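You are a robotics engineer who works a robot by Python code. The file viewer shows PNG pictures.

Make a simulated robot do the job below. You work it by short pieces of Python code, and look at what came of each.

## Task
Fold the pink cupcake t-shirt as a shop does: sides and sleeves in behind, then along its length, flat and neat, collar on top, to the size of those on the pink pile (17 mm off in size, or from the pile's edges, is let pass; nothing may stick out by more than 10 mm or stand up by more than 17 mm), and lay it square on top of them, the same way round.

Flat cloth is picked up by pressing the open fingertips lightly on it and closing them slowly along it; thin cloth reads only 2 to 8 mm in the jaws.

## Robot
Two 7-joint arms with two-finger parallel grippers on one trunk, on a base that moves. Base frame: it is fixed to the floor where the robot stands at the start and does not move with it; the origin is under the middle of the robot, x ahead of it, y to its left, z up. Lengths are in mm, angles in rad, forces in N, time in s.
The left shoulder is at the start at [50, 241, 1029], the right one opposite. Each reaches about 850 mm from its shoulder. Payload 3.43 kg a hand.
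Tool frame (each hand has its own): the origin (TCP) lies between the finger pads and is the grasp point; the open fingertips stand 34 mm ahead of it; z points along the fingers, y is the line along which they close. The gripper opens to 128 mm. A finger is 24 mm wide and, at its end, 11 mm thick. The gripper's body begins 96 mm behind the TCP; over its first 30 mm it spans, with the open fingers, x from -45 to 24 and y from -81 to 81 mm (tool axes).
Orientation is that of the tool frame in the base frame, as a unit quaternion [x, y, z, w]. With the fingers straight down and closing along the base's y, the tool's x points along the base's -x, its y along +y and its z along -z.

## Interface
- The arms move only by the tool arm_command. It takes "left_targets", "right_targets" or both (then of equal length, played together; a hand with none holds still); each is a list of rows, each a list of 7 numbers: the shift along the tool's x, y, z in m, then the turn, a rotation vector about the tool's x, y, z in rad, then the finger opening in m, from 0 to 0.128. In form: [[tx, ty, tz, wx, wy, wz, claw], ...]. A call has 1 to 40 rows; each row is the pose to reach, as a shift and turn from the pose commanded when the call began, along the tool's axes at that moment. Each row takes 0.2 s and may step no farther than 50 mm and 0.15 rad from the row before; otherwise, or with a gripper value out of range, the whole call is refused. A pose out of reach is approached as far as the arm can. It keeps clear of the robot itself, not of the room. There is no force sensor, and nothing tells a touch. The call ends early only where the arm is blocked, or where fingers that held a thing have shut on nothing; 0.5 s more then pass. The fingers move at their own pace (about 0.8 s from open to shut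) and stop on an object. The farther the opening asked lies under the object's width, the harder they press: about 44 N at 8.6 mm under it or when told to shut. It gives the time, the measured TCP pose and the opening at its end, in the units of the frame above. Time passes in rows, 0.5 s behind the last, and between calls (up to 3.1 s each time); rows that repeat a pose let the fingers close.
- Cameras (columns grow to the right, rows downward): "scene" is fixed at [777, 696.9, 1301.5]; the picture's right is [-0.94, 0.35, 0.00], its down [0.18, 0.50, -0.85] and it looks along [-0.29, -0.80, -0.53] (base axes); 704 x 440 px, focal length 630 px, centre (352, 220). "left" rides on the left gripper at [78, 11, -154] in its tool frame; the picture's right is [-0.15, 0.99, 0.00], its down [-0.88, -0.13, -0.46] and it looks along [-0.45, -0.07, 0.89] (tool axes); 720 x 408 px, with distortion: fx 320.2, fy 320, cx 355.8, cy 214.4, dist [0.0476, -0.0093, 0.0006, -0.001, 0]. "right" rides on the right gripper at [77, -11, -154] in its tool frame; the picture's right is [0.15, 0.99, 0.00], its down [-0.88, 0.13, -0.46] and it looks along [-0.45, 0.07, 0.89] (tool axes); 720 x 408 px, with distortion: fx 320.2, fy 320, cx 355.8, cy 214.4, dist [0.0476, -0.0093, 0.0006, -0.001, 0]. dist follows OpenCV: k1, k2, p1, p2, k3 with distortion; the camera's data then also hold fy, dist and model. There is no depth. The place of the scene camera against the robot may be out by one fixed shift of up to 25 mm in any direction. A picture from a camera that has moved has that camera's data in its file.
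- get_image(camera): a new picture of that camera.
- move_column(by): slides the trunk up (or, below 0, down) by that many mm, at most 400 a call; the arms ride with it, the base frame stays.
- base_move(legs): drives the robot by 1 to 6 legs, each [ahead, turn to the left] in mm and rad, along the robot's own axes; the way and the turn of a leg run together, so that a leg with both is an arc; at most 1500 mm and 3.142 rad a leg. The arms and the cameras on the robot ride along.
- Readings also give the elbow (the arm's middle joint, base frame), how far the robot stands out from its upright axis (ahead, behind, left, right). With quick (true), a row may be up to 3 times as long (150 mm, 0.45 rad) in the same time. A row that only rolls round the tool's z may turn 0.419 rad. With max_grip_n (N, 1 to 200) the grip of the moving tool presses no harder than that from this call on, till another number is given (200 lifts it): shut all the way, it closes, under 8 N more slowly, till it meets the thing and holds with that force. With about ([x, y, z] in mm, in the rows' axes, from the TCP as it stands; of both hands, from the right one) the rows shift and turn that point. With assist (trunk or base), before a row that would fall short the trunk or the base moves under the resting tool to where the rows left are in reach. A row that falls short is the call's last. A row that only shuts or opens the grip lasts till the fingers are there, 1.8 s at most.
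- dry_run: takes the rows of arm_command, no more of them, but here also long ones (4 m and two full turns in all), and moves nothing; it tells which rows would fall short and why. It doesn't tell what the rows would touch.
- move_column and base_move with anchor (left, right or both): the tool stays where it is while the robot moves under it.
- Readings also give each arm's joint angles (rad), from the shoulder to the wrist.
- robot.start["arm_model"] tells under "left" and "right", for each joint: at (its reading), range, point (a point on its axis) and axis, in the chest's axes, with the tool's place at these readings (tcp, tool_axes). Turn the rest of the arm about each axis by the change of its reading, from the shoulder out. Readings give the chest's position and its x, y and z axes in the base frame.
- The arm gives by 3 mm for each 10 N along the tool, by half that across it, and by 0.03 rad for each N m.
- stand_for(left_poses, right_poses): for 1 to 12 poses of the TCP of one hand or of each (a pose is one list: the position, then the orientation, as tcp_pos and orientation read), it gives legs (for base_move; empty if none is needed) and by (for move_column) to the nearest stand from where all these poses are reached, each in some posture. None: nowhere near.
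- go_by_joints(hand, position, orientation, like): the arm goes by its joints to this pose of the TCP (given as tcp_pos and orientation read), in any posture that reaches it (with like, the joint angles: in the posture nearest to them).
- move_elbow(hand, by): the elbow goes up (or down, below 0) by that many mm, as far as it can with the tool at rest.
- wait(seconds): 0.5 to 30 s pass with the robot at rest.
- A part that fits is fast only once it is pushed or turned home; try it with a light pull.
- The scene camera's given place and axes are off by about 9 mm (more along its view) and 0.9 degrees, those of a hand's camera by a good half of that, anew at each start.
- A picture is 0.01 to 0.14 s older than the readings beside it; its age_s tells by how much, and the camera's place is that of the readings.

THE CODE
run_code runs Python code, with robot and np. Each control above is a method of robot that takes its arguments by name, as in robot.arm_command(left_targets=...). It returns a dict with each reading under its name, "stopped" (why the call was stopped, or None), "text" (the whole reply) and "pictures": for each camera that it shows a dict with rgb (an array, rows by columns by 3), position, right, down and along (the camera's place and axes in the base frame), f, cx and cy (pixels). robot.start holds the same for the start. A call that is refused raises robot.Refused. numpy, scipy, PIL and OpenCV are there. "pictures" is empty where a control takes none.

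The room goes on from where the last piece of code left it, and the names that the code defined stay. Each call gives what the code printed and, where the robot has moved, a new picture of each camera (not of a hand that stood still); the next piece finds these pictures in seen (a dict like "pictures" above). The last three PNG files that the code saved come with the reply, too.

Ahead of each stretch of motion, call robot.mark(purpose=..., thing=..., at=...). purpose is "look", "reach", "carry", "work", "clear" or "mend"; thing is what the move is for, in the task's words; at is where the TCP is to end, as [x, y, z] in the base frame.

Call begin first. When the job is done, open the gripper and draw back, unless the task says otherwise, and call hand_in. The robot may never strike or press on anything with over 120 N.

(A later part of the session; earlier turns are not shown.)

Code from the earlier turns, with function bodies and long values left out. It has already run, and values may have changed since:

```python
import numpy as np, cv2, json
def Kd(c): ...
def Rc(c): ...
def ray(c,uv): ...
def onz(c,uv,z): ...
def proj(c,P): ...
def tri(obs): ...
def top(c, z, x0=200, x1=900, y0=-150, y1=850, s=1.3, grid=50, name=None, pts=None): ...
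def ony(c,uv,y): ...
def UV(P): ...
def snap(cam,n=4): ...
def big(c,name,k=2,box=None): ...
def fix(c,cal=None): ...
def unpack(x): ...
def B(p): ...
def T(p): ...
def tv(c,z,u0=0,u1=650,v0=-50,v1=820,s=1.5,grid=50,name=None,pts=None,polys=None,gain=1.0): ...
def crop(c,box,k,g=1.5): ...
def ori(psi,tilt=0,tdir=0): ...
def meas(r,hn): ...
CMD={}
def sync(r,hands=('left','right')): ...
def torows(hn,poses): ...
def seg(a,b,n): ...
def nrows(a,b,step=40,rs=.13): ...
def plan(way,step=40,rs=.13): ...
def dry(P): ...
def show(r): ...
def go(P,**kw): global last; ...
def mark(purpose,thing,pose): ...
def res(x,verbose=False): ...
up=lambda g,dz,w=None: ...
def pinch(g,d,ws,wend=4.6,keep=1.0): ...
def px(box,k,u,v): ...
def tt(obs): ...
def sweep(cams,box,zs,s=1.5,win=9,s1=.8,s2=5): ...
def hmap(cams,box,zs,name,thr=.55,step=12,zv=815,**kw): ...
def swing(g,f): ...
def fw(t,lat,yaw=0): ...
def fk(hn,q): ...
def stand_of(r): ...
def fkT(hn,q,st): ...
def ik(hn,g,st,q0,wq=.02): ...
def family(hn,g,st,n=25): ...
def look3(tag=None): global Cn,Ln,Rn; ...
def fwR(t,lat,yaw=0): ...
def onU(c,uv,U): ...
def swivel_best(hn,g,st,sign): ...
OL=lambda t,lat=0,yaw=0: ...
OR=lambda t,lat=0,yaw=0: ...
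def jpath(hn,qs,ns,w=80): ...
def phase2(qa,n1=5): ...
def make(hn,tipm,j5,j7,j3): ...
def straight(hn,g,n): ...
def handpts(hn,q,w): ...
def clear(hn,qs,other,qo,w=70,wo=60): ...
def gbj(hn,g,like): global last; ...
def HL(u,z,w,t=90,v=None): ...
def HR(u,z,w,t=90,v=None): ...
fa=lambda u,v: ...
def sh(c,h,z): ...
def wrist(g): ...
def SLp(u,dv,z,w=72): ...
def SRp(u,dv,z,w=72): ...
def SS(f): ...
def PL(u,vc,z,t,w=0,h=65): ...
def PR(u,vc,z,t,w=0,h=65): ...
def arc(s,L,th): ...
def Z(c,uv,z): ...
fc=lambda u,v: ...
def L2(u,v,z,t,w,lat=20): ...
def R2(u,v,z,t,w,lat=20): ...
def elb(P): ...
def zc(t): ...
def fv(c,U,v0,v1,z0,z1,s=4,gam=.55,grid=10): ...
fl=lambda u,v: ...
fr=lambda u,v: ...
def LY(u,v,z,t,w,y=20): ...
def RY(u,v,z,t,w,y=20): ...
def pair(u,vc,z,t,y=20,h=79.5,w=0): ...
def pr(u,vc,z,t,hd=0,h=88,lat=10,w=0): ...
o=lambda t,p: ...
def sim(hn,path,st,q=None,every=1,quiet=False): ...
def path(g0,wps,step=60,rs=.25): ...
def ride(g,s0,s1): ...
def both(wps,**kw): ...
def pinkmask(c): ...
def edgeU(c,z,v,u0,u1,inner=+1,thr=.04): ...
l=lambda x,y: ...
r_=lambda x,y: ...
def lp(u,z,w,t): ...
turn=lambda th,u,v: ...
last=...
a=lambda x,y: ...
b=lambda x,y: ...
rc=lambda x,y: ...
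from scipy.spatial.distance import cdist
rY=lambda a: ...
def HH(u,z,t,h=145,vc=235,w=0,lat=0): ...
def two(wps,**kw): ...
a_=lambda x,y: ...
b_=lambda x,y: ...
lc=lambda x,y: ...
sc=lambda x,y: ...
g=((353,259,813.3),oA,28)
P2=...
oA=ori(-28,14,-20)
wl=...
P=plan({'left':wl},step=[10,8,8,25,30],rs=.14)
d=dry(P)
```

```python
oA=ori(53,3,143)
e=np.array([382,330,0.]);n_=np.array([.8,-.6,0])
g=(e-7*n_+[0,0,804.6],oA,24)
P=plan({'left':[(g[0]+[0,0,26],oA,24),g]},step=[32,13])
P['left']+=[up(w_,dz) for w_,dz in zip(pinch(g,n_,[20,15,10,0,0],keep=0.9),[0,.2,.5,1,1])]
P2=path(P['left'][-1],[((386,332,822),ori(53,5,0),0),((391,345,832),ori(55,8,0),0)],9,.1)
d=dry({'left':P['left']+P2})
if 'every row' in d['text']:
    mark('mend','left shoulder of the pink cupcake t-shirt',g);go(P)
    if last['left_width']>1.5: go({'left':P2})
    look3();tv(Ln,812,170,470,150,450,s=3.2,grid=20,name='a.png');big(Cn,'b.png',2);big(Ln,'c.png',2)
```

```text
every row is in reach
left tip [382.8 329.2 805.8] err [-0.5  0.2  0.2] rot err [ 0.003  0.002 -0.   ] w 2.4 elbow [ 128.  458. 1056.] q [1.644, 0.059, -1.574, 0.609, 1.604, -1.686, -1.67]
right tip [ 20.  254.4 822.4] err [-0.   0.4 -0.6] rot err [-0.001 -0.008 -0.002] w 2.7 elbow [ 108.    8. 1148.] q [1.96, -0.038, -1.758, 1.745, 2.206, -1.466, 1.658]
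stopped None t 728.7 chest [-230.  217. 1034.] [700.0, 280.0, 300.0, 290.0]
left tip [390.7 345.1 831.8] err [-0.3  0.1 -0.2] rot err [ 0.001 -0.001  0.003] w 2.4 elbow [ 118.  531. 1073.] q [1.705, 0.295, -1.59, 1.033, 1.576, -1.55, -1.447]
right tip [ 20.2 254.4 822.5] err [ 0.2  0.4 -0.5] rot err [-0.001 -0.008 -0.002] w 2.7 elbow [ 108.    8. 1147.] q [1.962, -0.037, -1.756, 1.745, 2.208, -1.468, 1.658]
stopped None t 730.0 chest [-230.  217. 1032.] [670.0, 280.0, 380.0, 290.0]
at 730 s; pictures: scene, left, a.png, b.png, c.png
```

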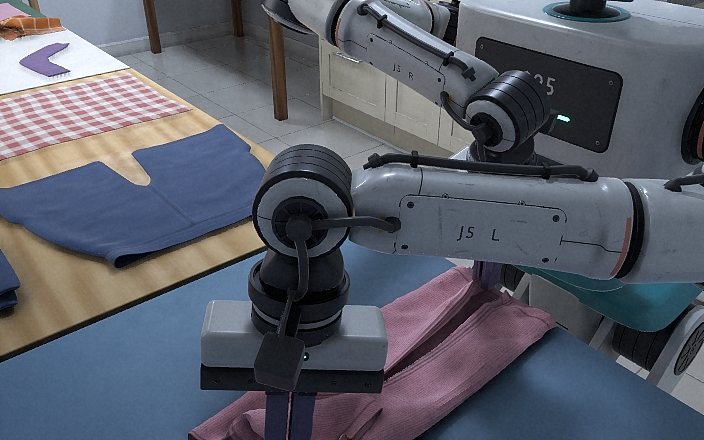

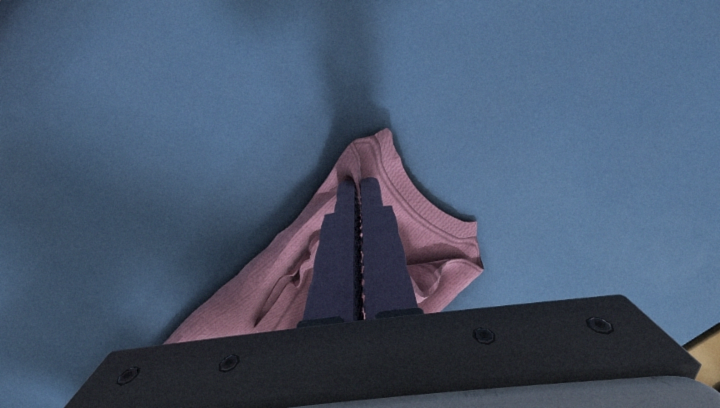

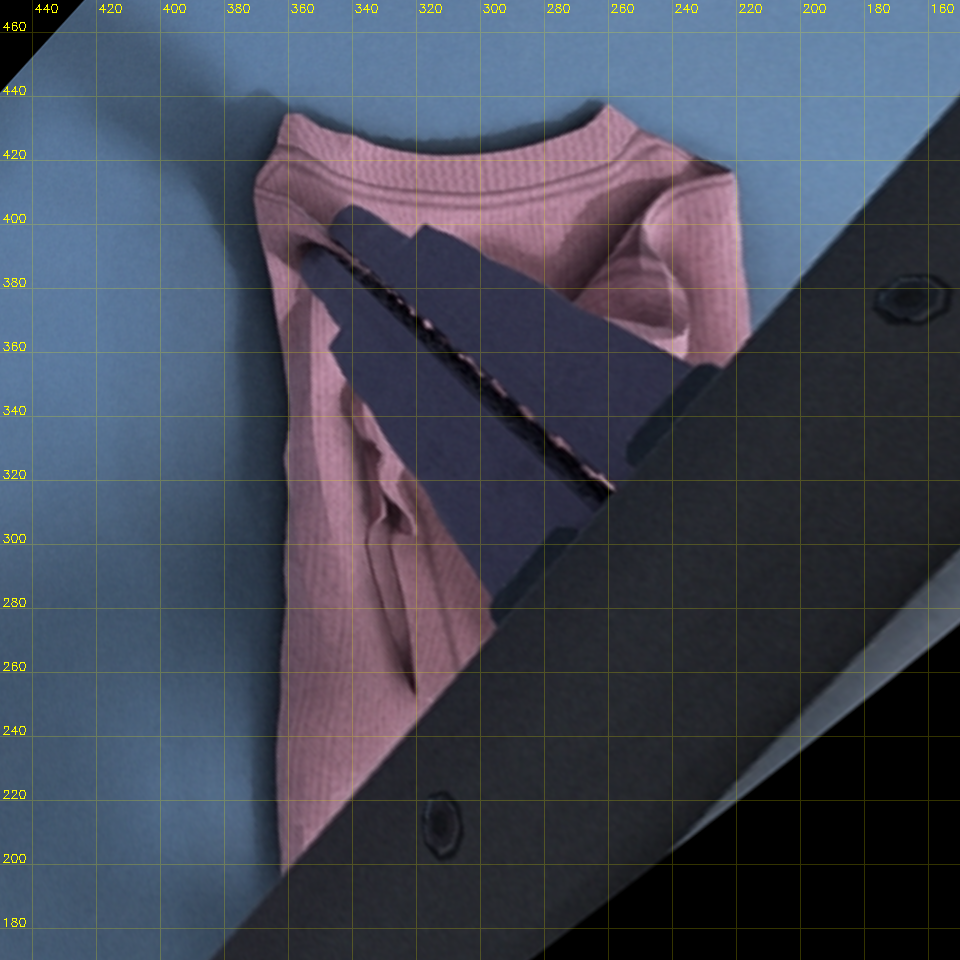

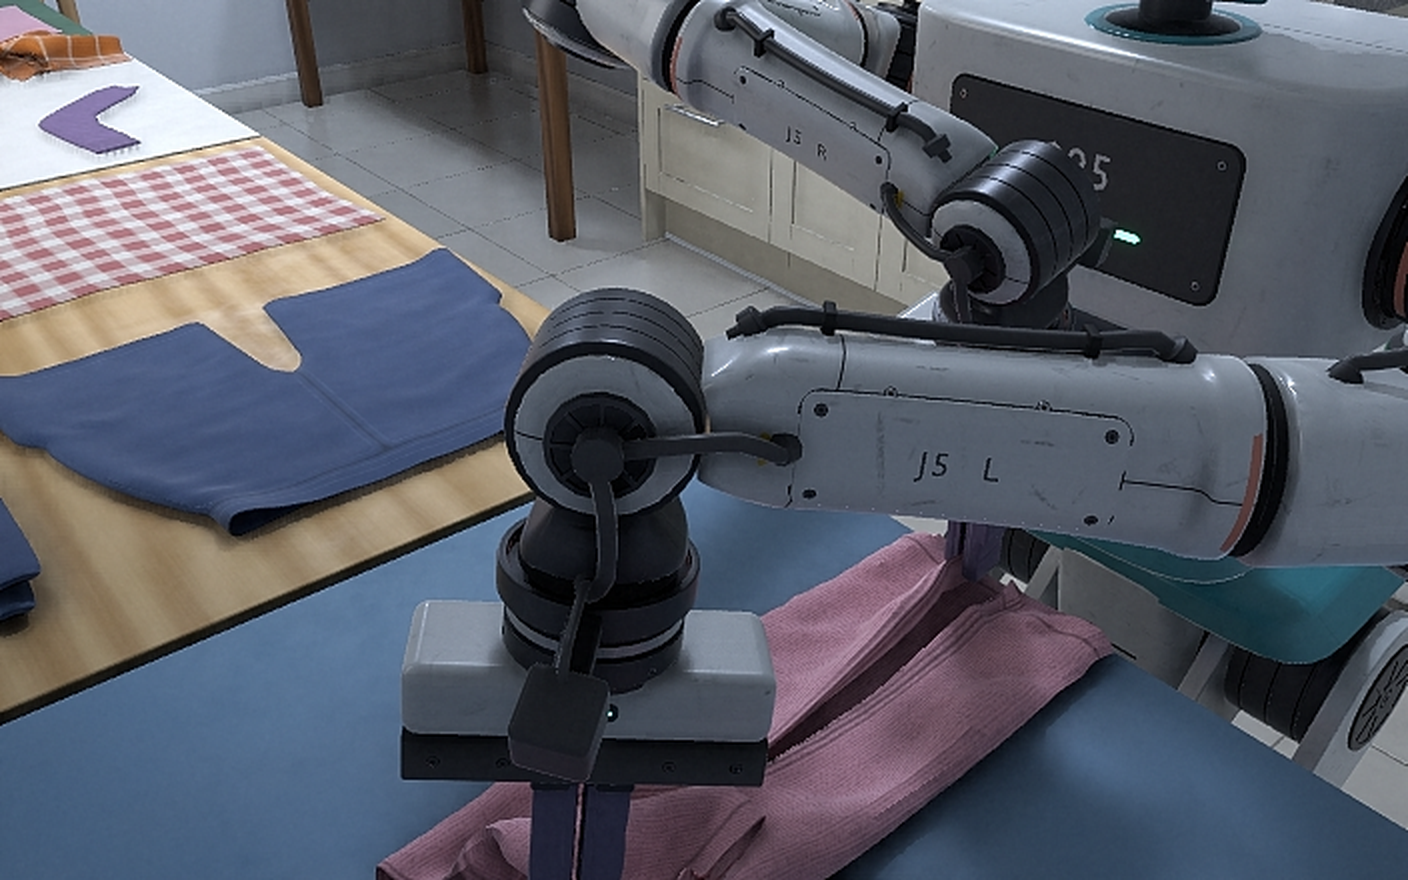

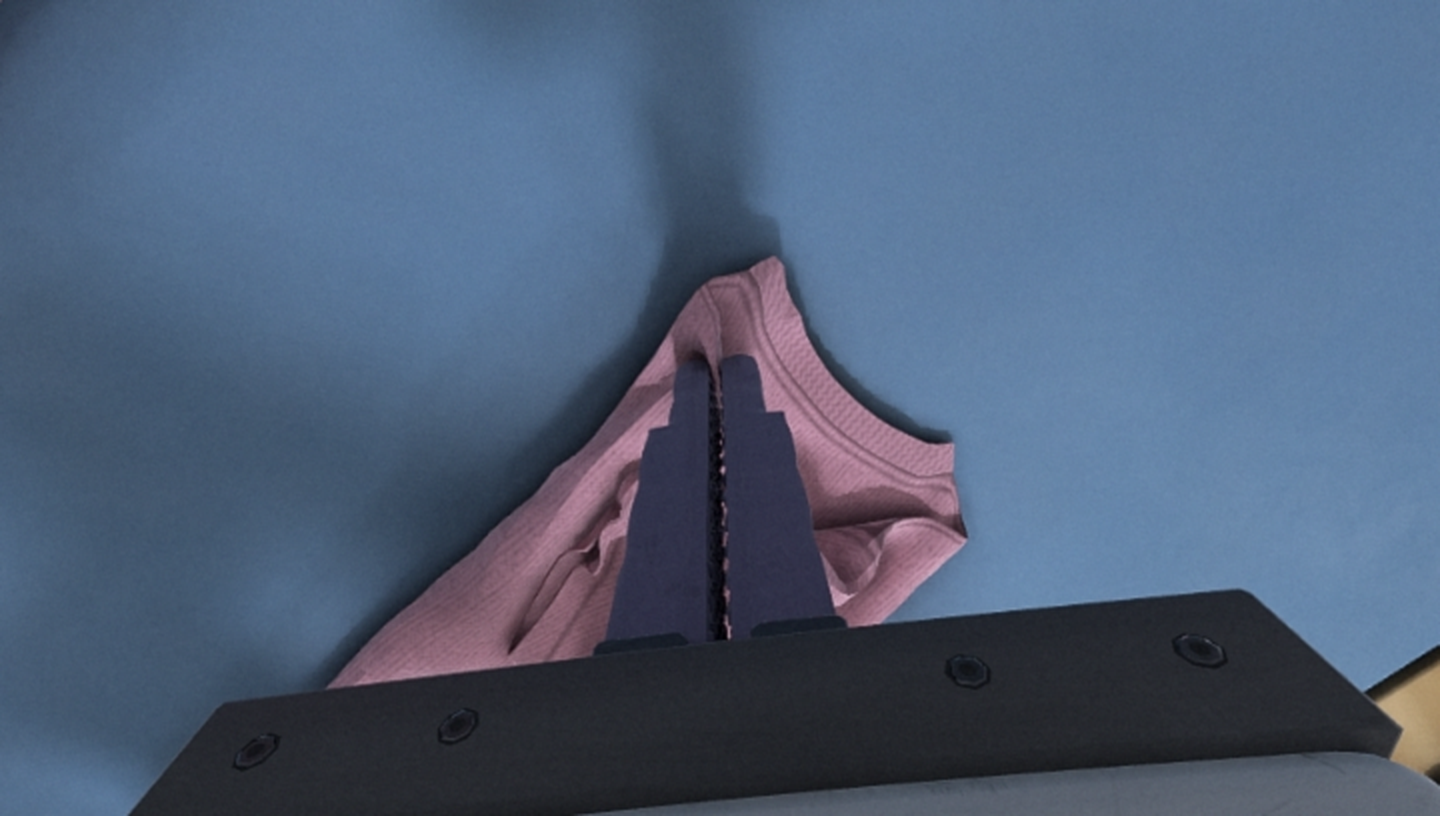

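```python
wl=[((399,372,832),ori(58,8,0),0),((404,388,824),ori(60,9,0),0)]
P=plan({'left':wl},step=9,rs=.1)
mark('mend','left shoulder of the pink cupcake t-shirt',wl[-1]);go(P)
look3();tv(Ln,812,170,470,150,450,s=3.2,grid=20,name='a.png');tv(Cn,812,-20,450,150,450,s=2.4,grid=20,name='b.png');big(Ln,'c.png',2)
```

```text
left tip [404.  388.7 823.8] err [ 0.   0.7 -0.2] rot err [0.002 0.    0.002] w 2.4 elbow [ 112.  553. 1065.] q [1.682, 0.372, -1.583, 1.026, 1.548, -1.527, -1.442]
right tip [ 20.1 254.5 822.4] err [ 0.1  0.5 -0.6] rot err [-0.001 -0.008 -0.002] w 2.7 elbow [ 108.    8. 1147.] q [1.962, -0.038, -1.756, 1.745, 2.208, -1.468, 1.658]
stopped None t 731.9 chest [-230.  217. 1032.] [680.0, 280.0, 400.0, 290.0]
at 732 s; pictures: scene, left, a.png, b.png, c.png
```

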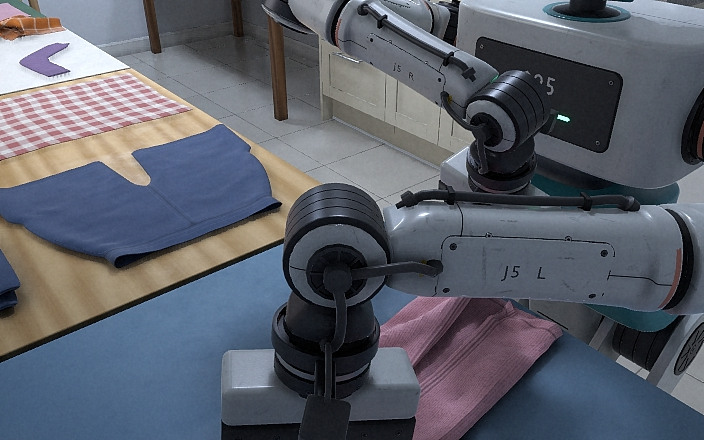

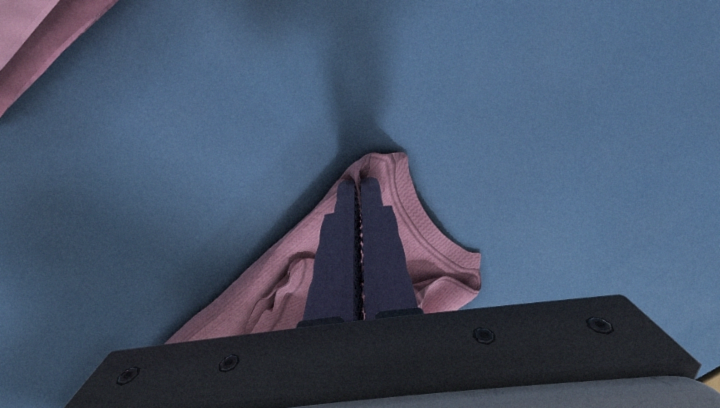

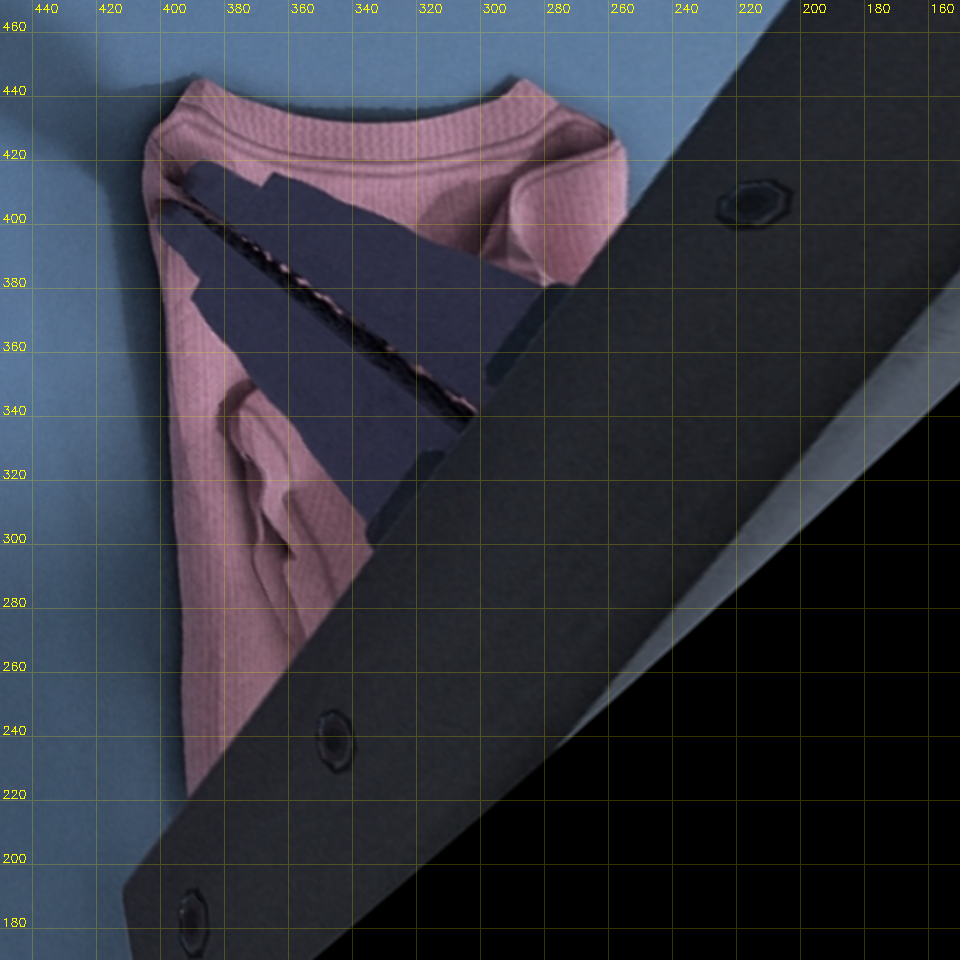

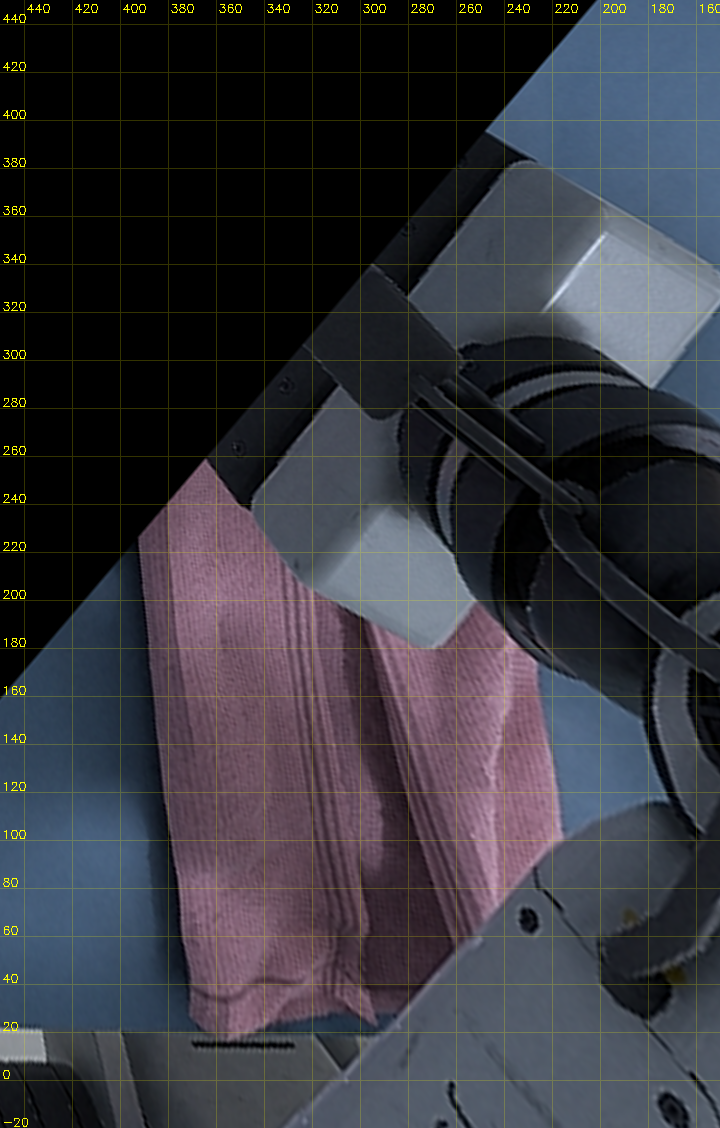

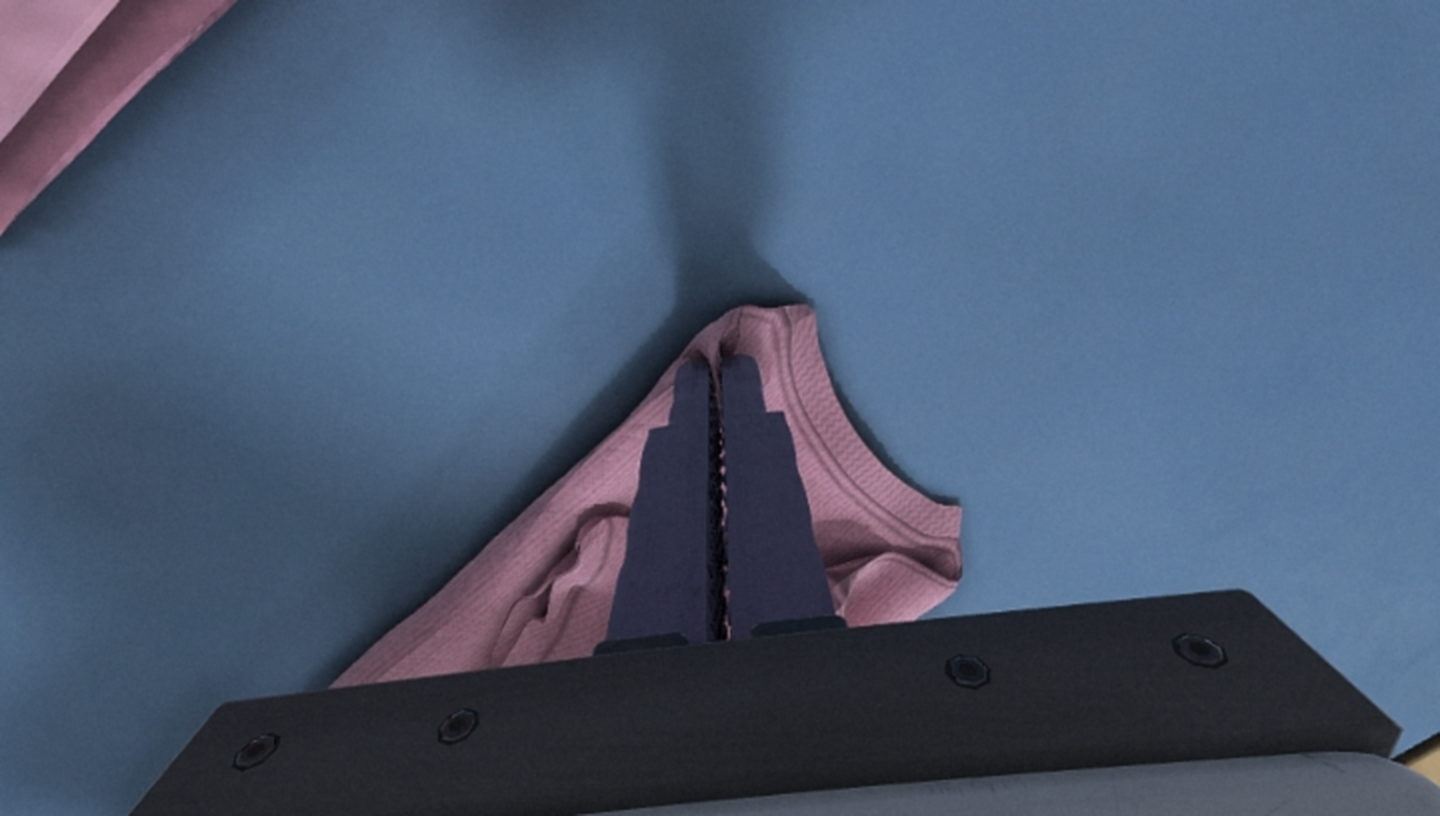

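```python
tv(Rn,808,-30,200,140,440,s=3.2,grid=20,name='a.png')
```

```text
at 732 s; pictures: a.png
```

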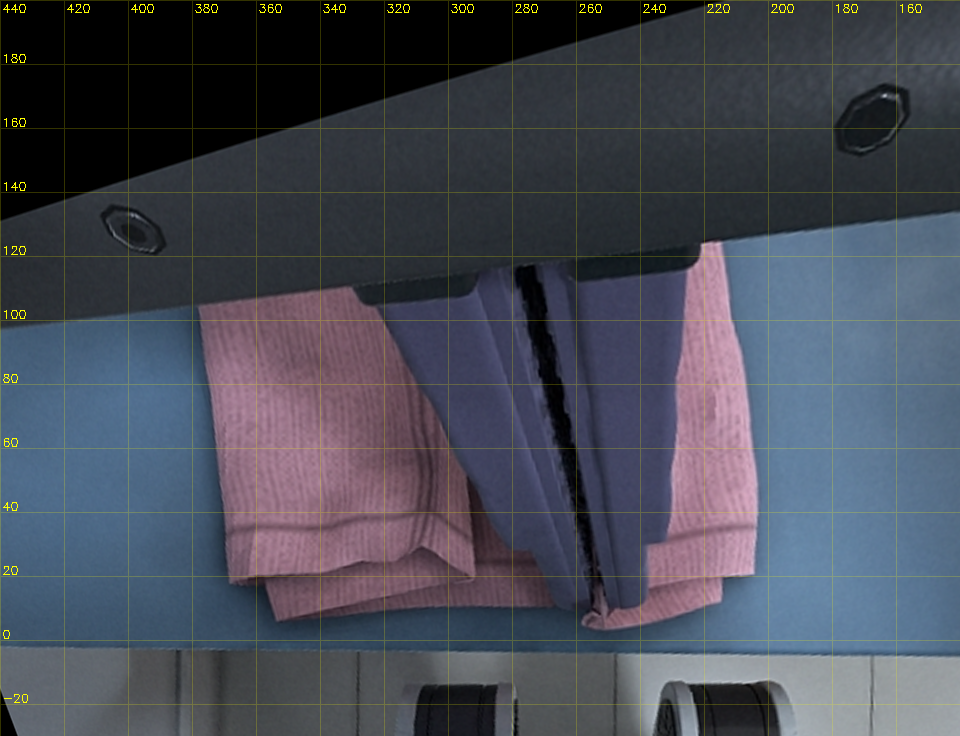

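```python
oH=ori(180,12,190);oA=ori(60,20,-62)
pre=((300,352,872),ori(198,28,48),28)
wr=[((30,268,816),oH,0),((31,272,814),oH,0),((31,282,814),oH,24),((31,290,815),oH,26),((40,292,855),ori(182,8,170),28),((170,310,890),ori(190,14,60),28),pre]
gl=CMD['left']
wl=[gl,gl,gl,gl,gl,((404,388,824),oA,0),((404,388,824),oA,0)]
P=plan({'left':wl,'right':wr},step=[10,8,8,8,25,42,40],rs=.12)
d=dry(P);st=stand_of(last);ql=sim('left',P['left'],st,quiet=True);qr=sim('right',P['right'],st,quiet=True)
print(len(P['left']),cdist(handpts('left',ql,4),handpts('right',qr,28)).min(),fkT('left',ql,st)[2][3:6].round(),fkT('right',qr,st)[2][3:6].round())
if 'every row' in d['text']:
    mark('mend','right sleeve of the pink cupcake t-shirt',pre);go(P)
    look3();tv(Rn,825,170,470,180,450,s=3.2,grid=20,name='a.png');hmap([Ln,Rn],(220,420,230,420),np.arange(802,860,1.5),'b.png',zv=825,step=9);big(Rn,'c.png',2)
```

```text
every row is in reach
17 74.5969106253906 [[  94.  603. 1040.]
 [ 186.  572. 1052.]
 [ 361.  470. 1078.]] [[ 116.  -25. 1130.]
 [ 160.   62. 1128.]
 [ 215.  258. 1110.]]
left tip [403.9 388.4 824.2] err [-0.1  0.4  0.2] rot err [ 0.003 -0.    -0.   ] w 2.4 elbow [  93.  602. 1041.] q [1.588, 0.541, -1.443, 1.079, 1.7, -1.401, -1.569]
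right tip [299.9 353.  872. ] err [-0.1  1.  -0. ] rot err [-0.     0.002  0.003] w 27.7 elbow [ 117.  -24. 1129.] q [1.895, 0.068, -1.742, 1.403, 1.677, -1.054, 1.051]
stopped None t 735.9 chest [-230.  217. 1034.] [680.0, 280.0, 450.0, 300.0]
at 736 s; pictures: scene, right, left, a.png, b.png, c.png
```

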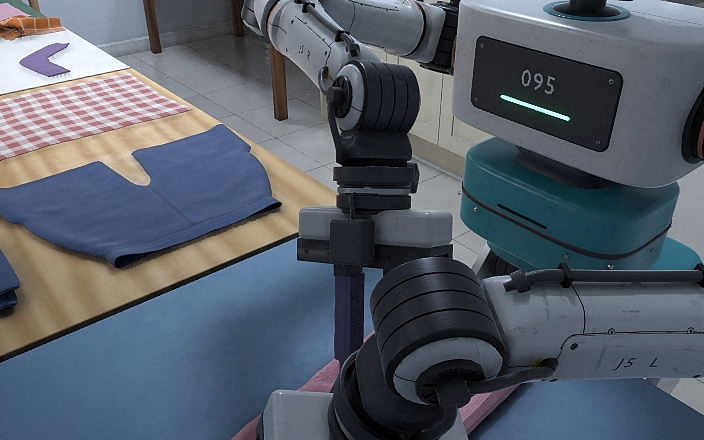

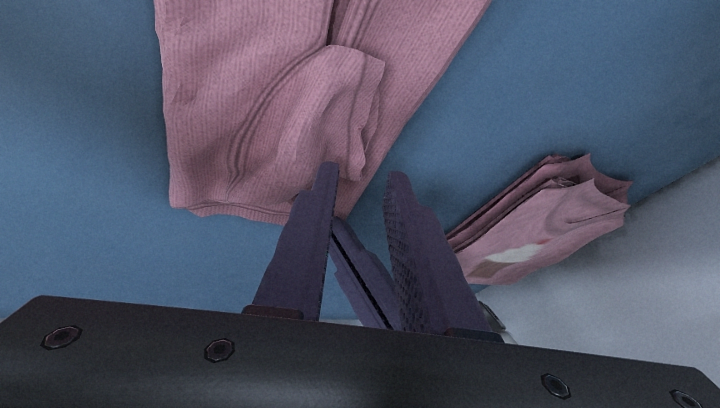

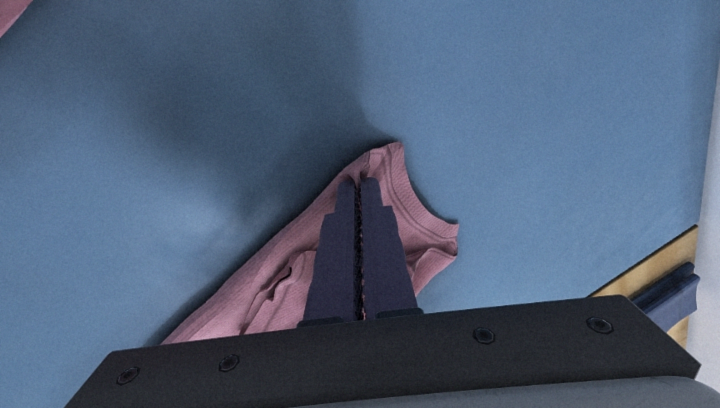

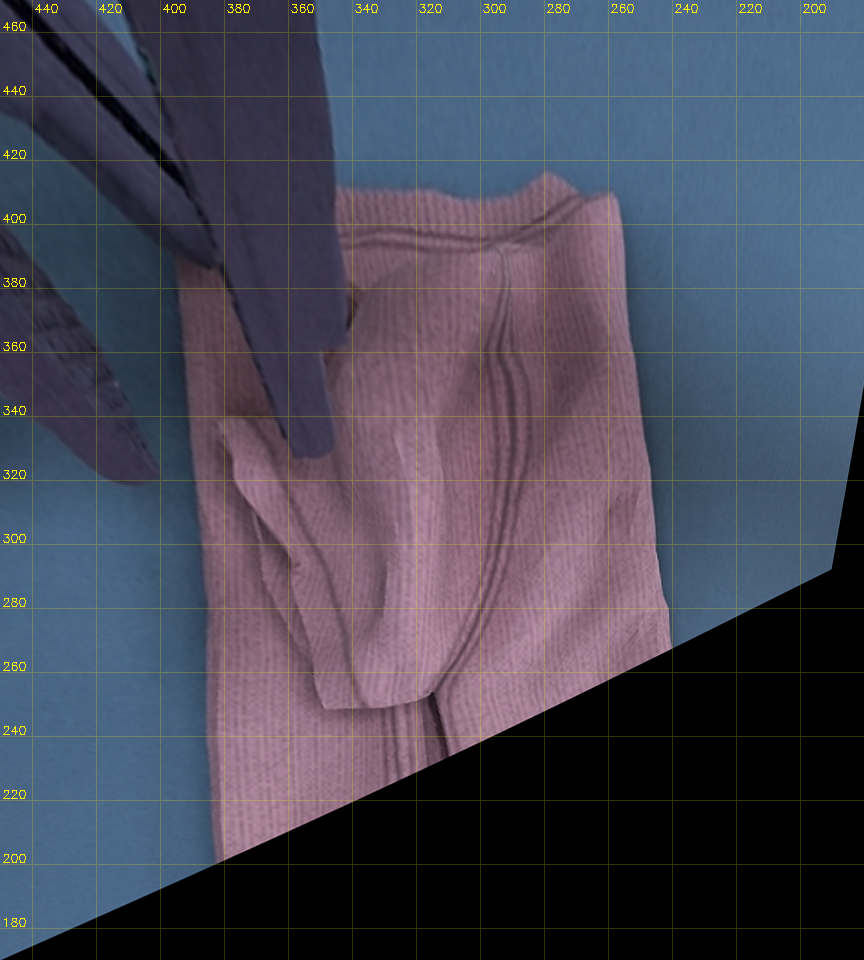

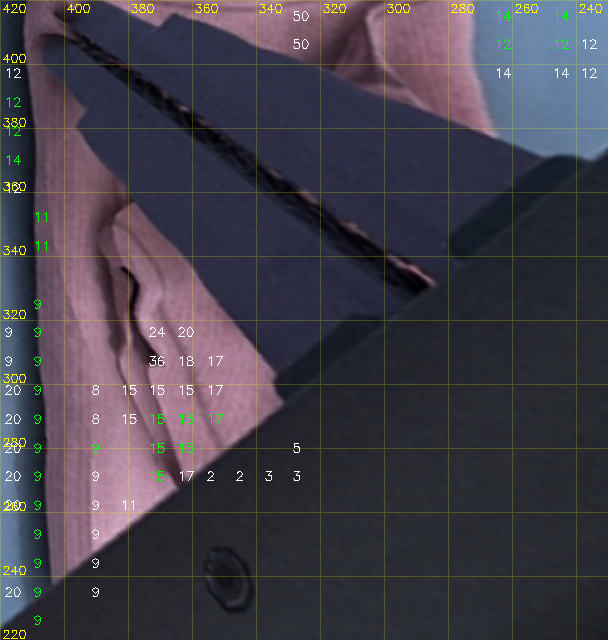

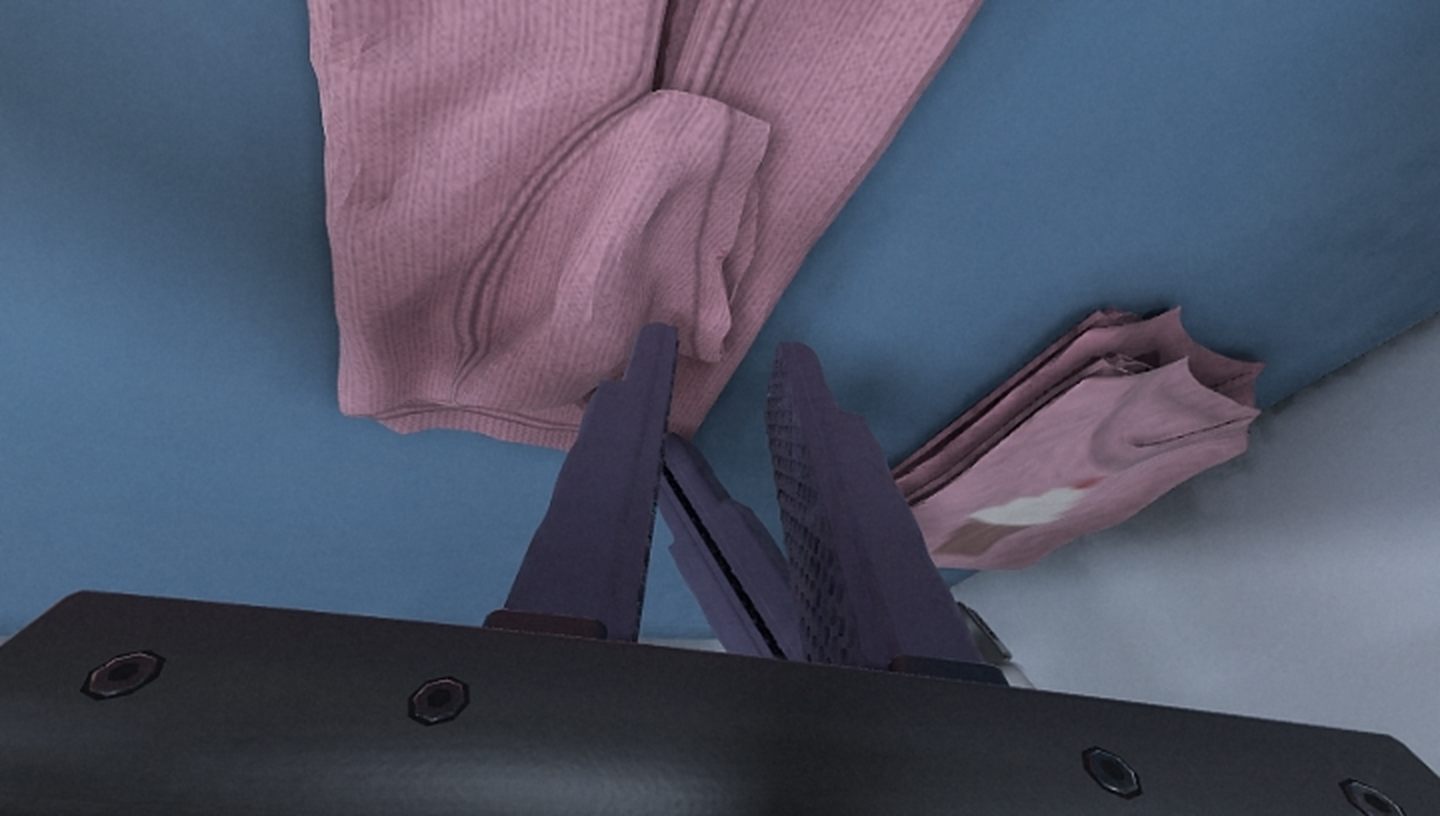

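```python
R_a=Rn
g=((310,285,880),ori(195,22,50),28)
mark('look','pink cupcake t-shirt',g);go(plan({'right':[g]},step=35))
look3();hmap([Rn,R_a],(200,440,210,420),np.arange(802,860,1.),'b.png',zv=820,step=9,thr=.5);big(Rn,'c.png',2)
```

```text
left tip [404.  388.7 823.9] err [-0.   0.7 -0.1] rot err [0.004 0.    0.001] w 2.4 elbow [  93.  602. 1041.] q [1.588, 0.541, -1.442, 1.079, 1.7, -1.403, -1.569]
right tip [309.8 285.7 880.5] err [-0.2  0.7  0.5] rot err [-0.002 -0.003  0.001] w 27.7 elbow [ 112.  -62. 1134.] q [1.915, 0.19, -1.735, 1.398, 1.794, -1.173, 0.944]
stopped None t 736.9 chest [-230.  217. 1033.] [680.0, 280.0, 450.0, 340.0]
at 737 s; pictures: scene, right, b.png, c.png
```

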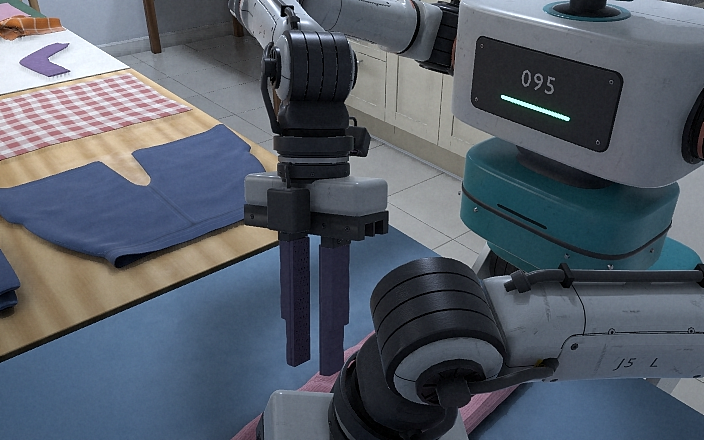

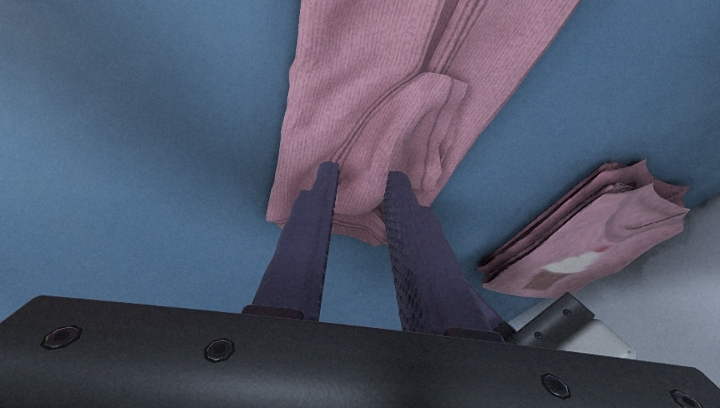

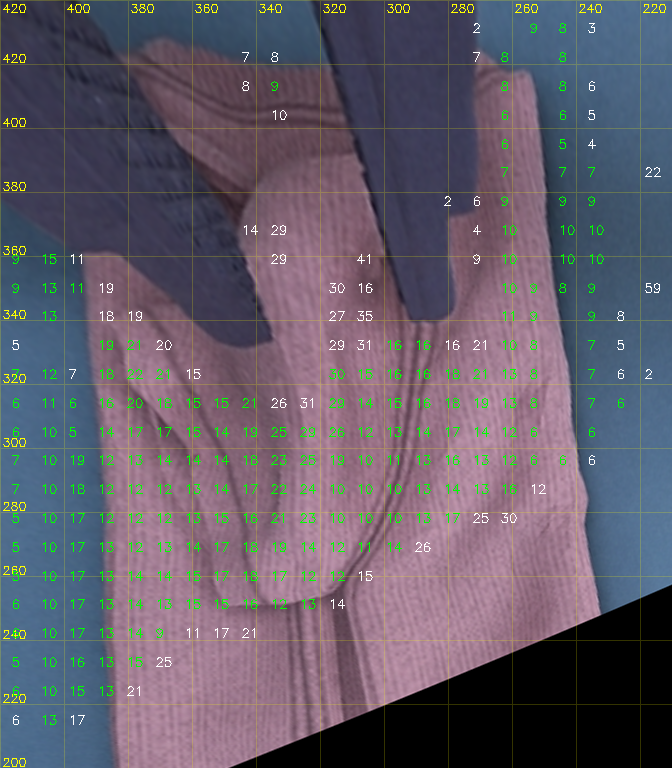

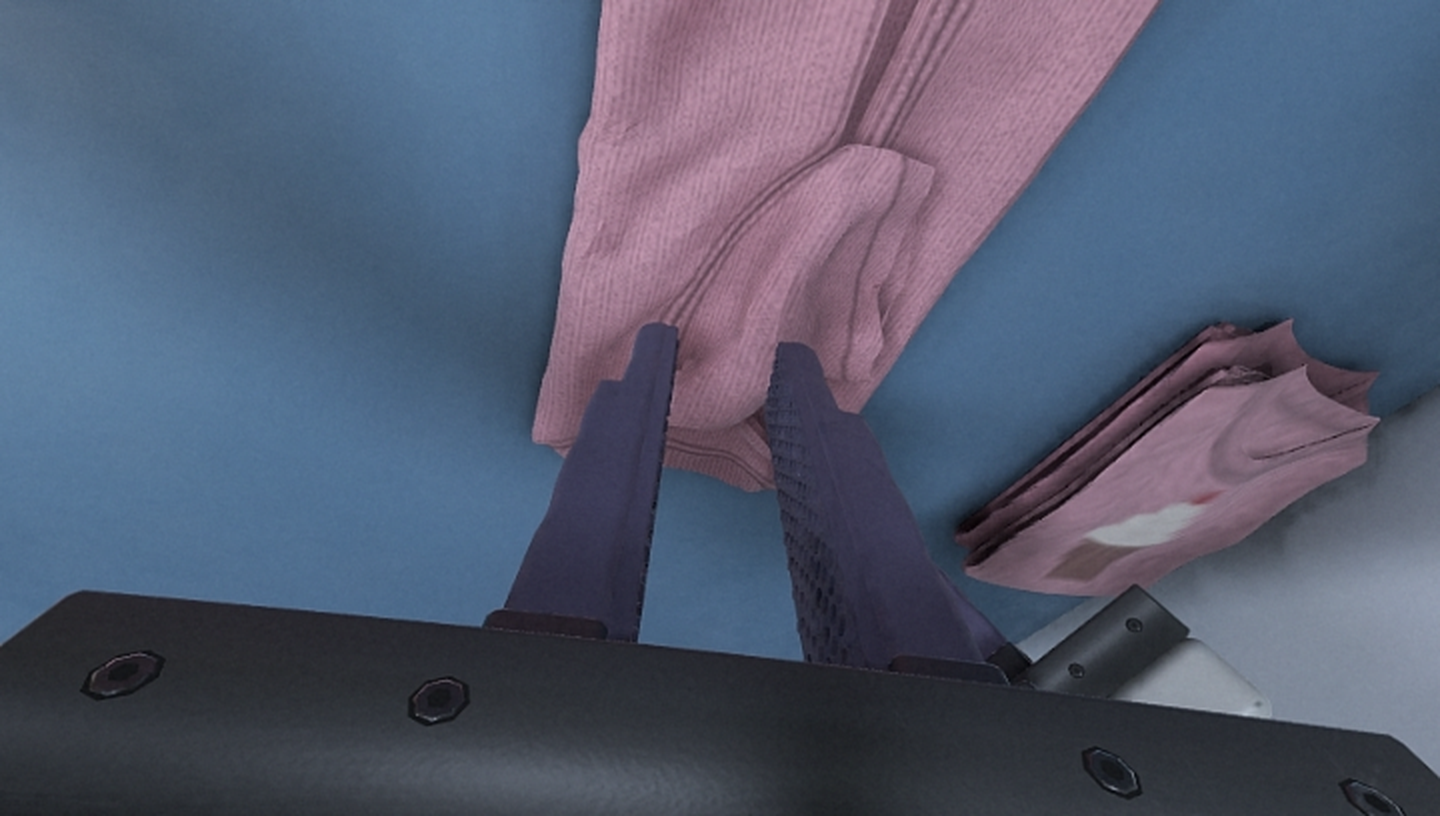

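```python
oP=ori(277,11,97)
g=((330,262,805.6),oP,108)
P=plan({'right':[((325,265,850),ori(262,13,85),104),((330,262,822),oP,108),g]},step=[30,25,9],rs=.14)
d=dry(P);st=stand_of(last);qr=sim('right',P['right'],st,quiet=True);print(len(P['right']),cdist(handpts('left',np.array(last['left_joint angles']),4),handpts('right',qr,108)).min())
if 'every row' in d['text']:
    mark('mend','pink cupcake t-shirt',g);go(P)
    wl=[((404,402,826),ori(62,18,-58),0),((403,418,822),ori(64,18,-55),0)]
    go(plan({'left':wl},step=7))
    look3();tv(Ln,812,170,470,180,480,s=3.2,grid=20,name='a.png');tv(Rn,812,170,470,180,480,s=3.2,grid=20,name='b.png');big(Rn,'c.png',2)
```

```text
every row is in reach
13 85.20873801638923
left tip [403.9 388.4 824.3] err [-0.1  0.4  0.3] rot err [ 0.002 -0.     0.001] w 2.4 elbow [  93.  602. 1041.] q [1.588, 0.541, -1.443, 1.079, 1.698, -1.401, -1.569]
right tip [330.  263.2 806.4] err [0.  1.2 0.8] rot err [-0.    -0.005  0.004] w 108.0 elbow [ 129.   -7. 1065.] q [1.676, 0.014, -1.641, 0.895, 1.831, -1.449, -0.82]
stopped None t 740.0 chest [-231.  217. 1034.] [680.0, 280.0, 450.0, 290.0]
left tip [402.1 417.6 821.8] err [-0.9 -0.4 -0.2] rot err [ 0.004 -0.001  0.001] w 2.4 elbow [  86.  617. 1042.] q [1.593, 0.593, -1.454, 1.121, 1.66, -1.412, -1.503]
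right tip [330.  263.  805.9] err [0.  1.  0.3] rot err [ 0.001 -0.003  0.002] w 108.0 elbow [ 129.   -7. 1065.] q [1.676, 0.014, -1.641, 0.892, 1.833, -1.45, -0.822]
stopped None t 741.4 chest [-230.  217. 1034.] [680.0, 280.0, 460.0, 290.0]
at 742 s; pictures: scene, right, left, a.png, b.png, c.png
```

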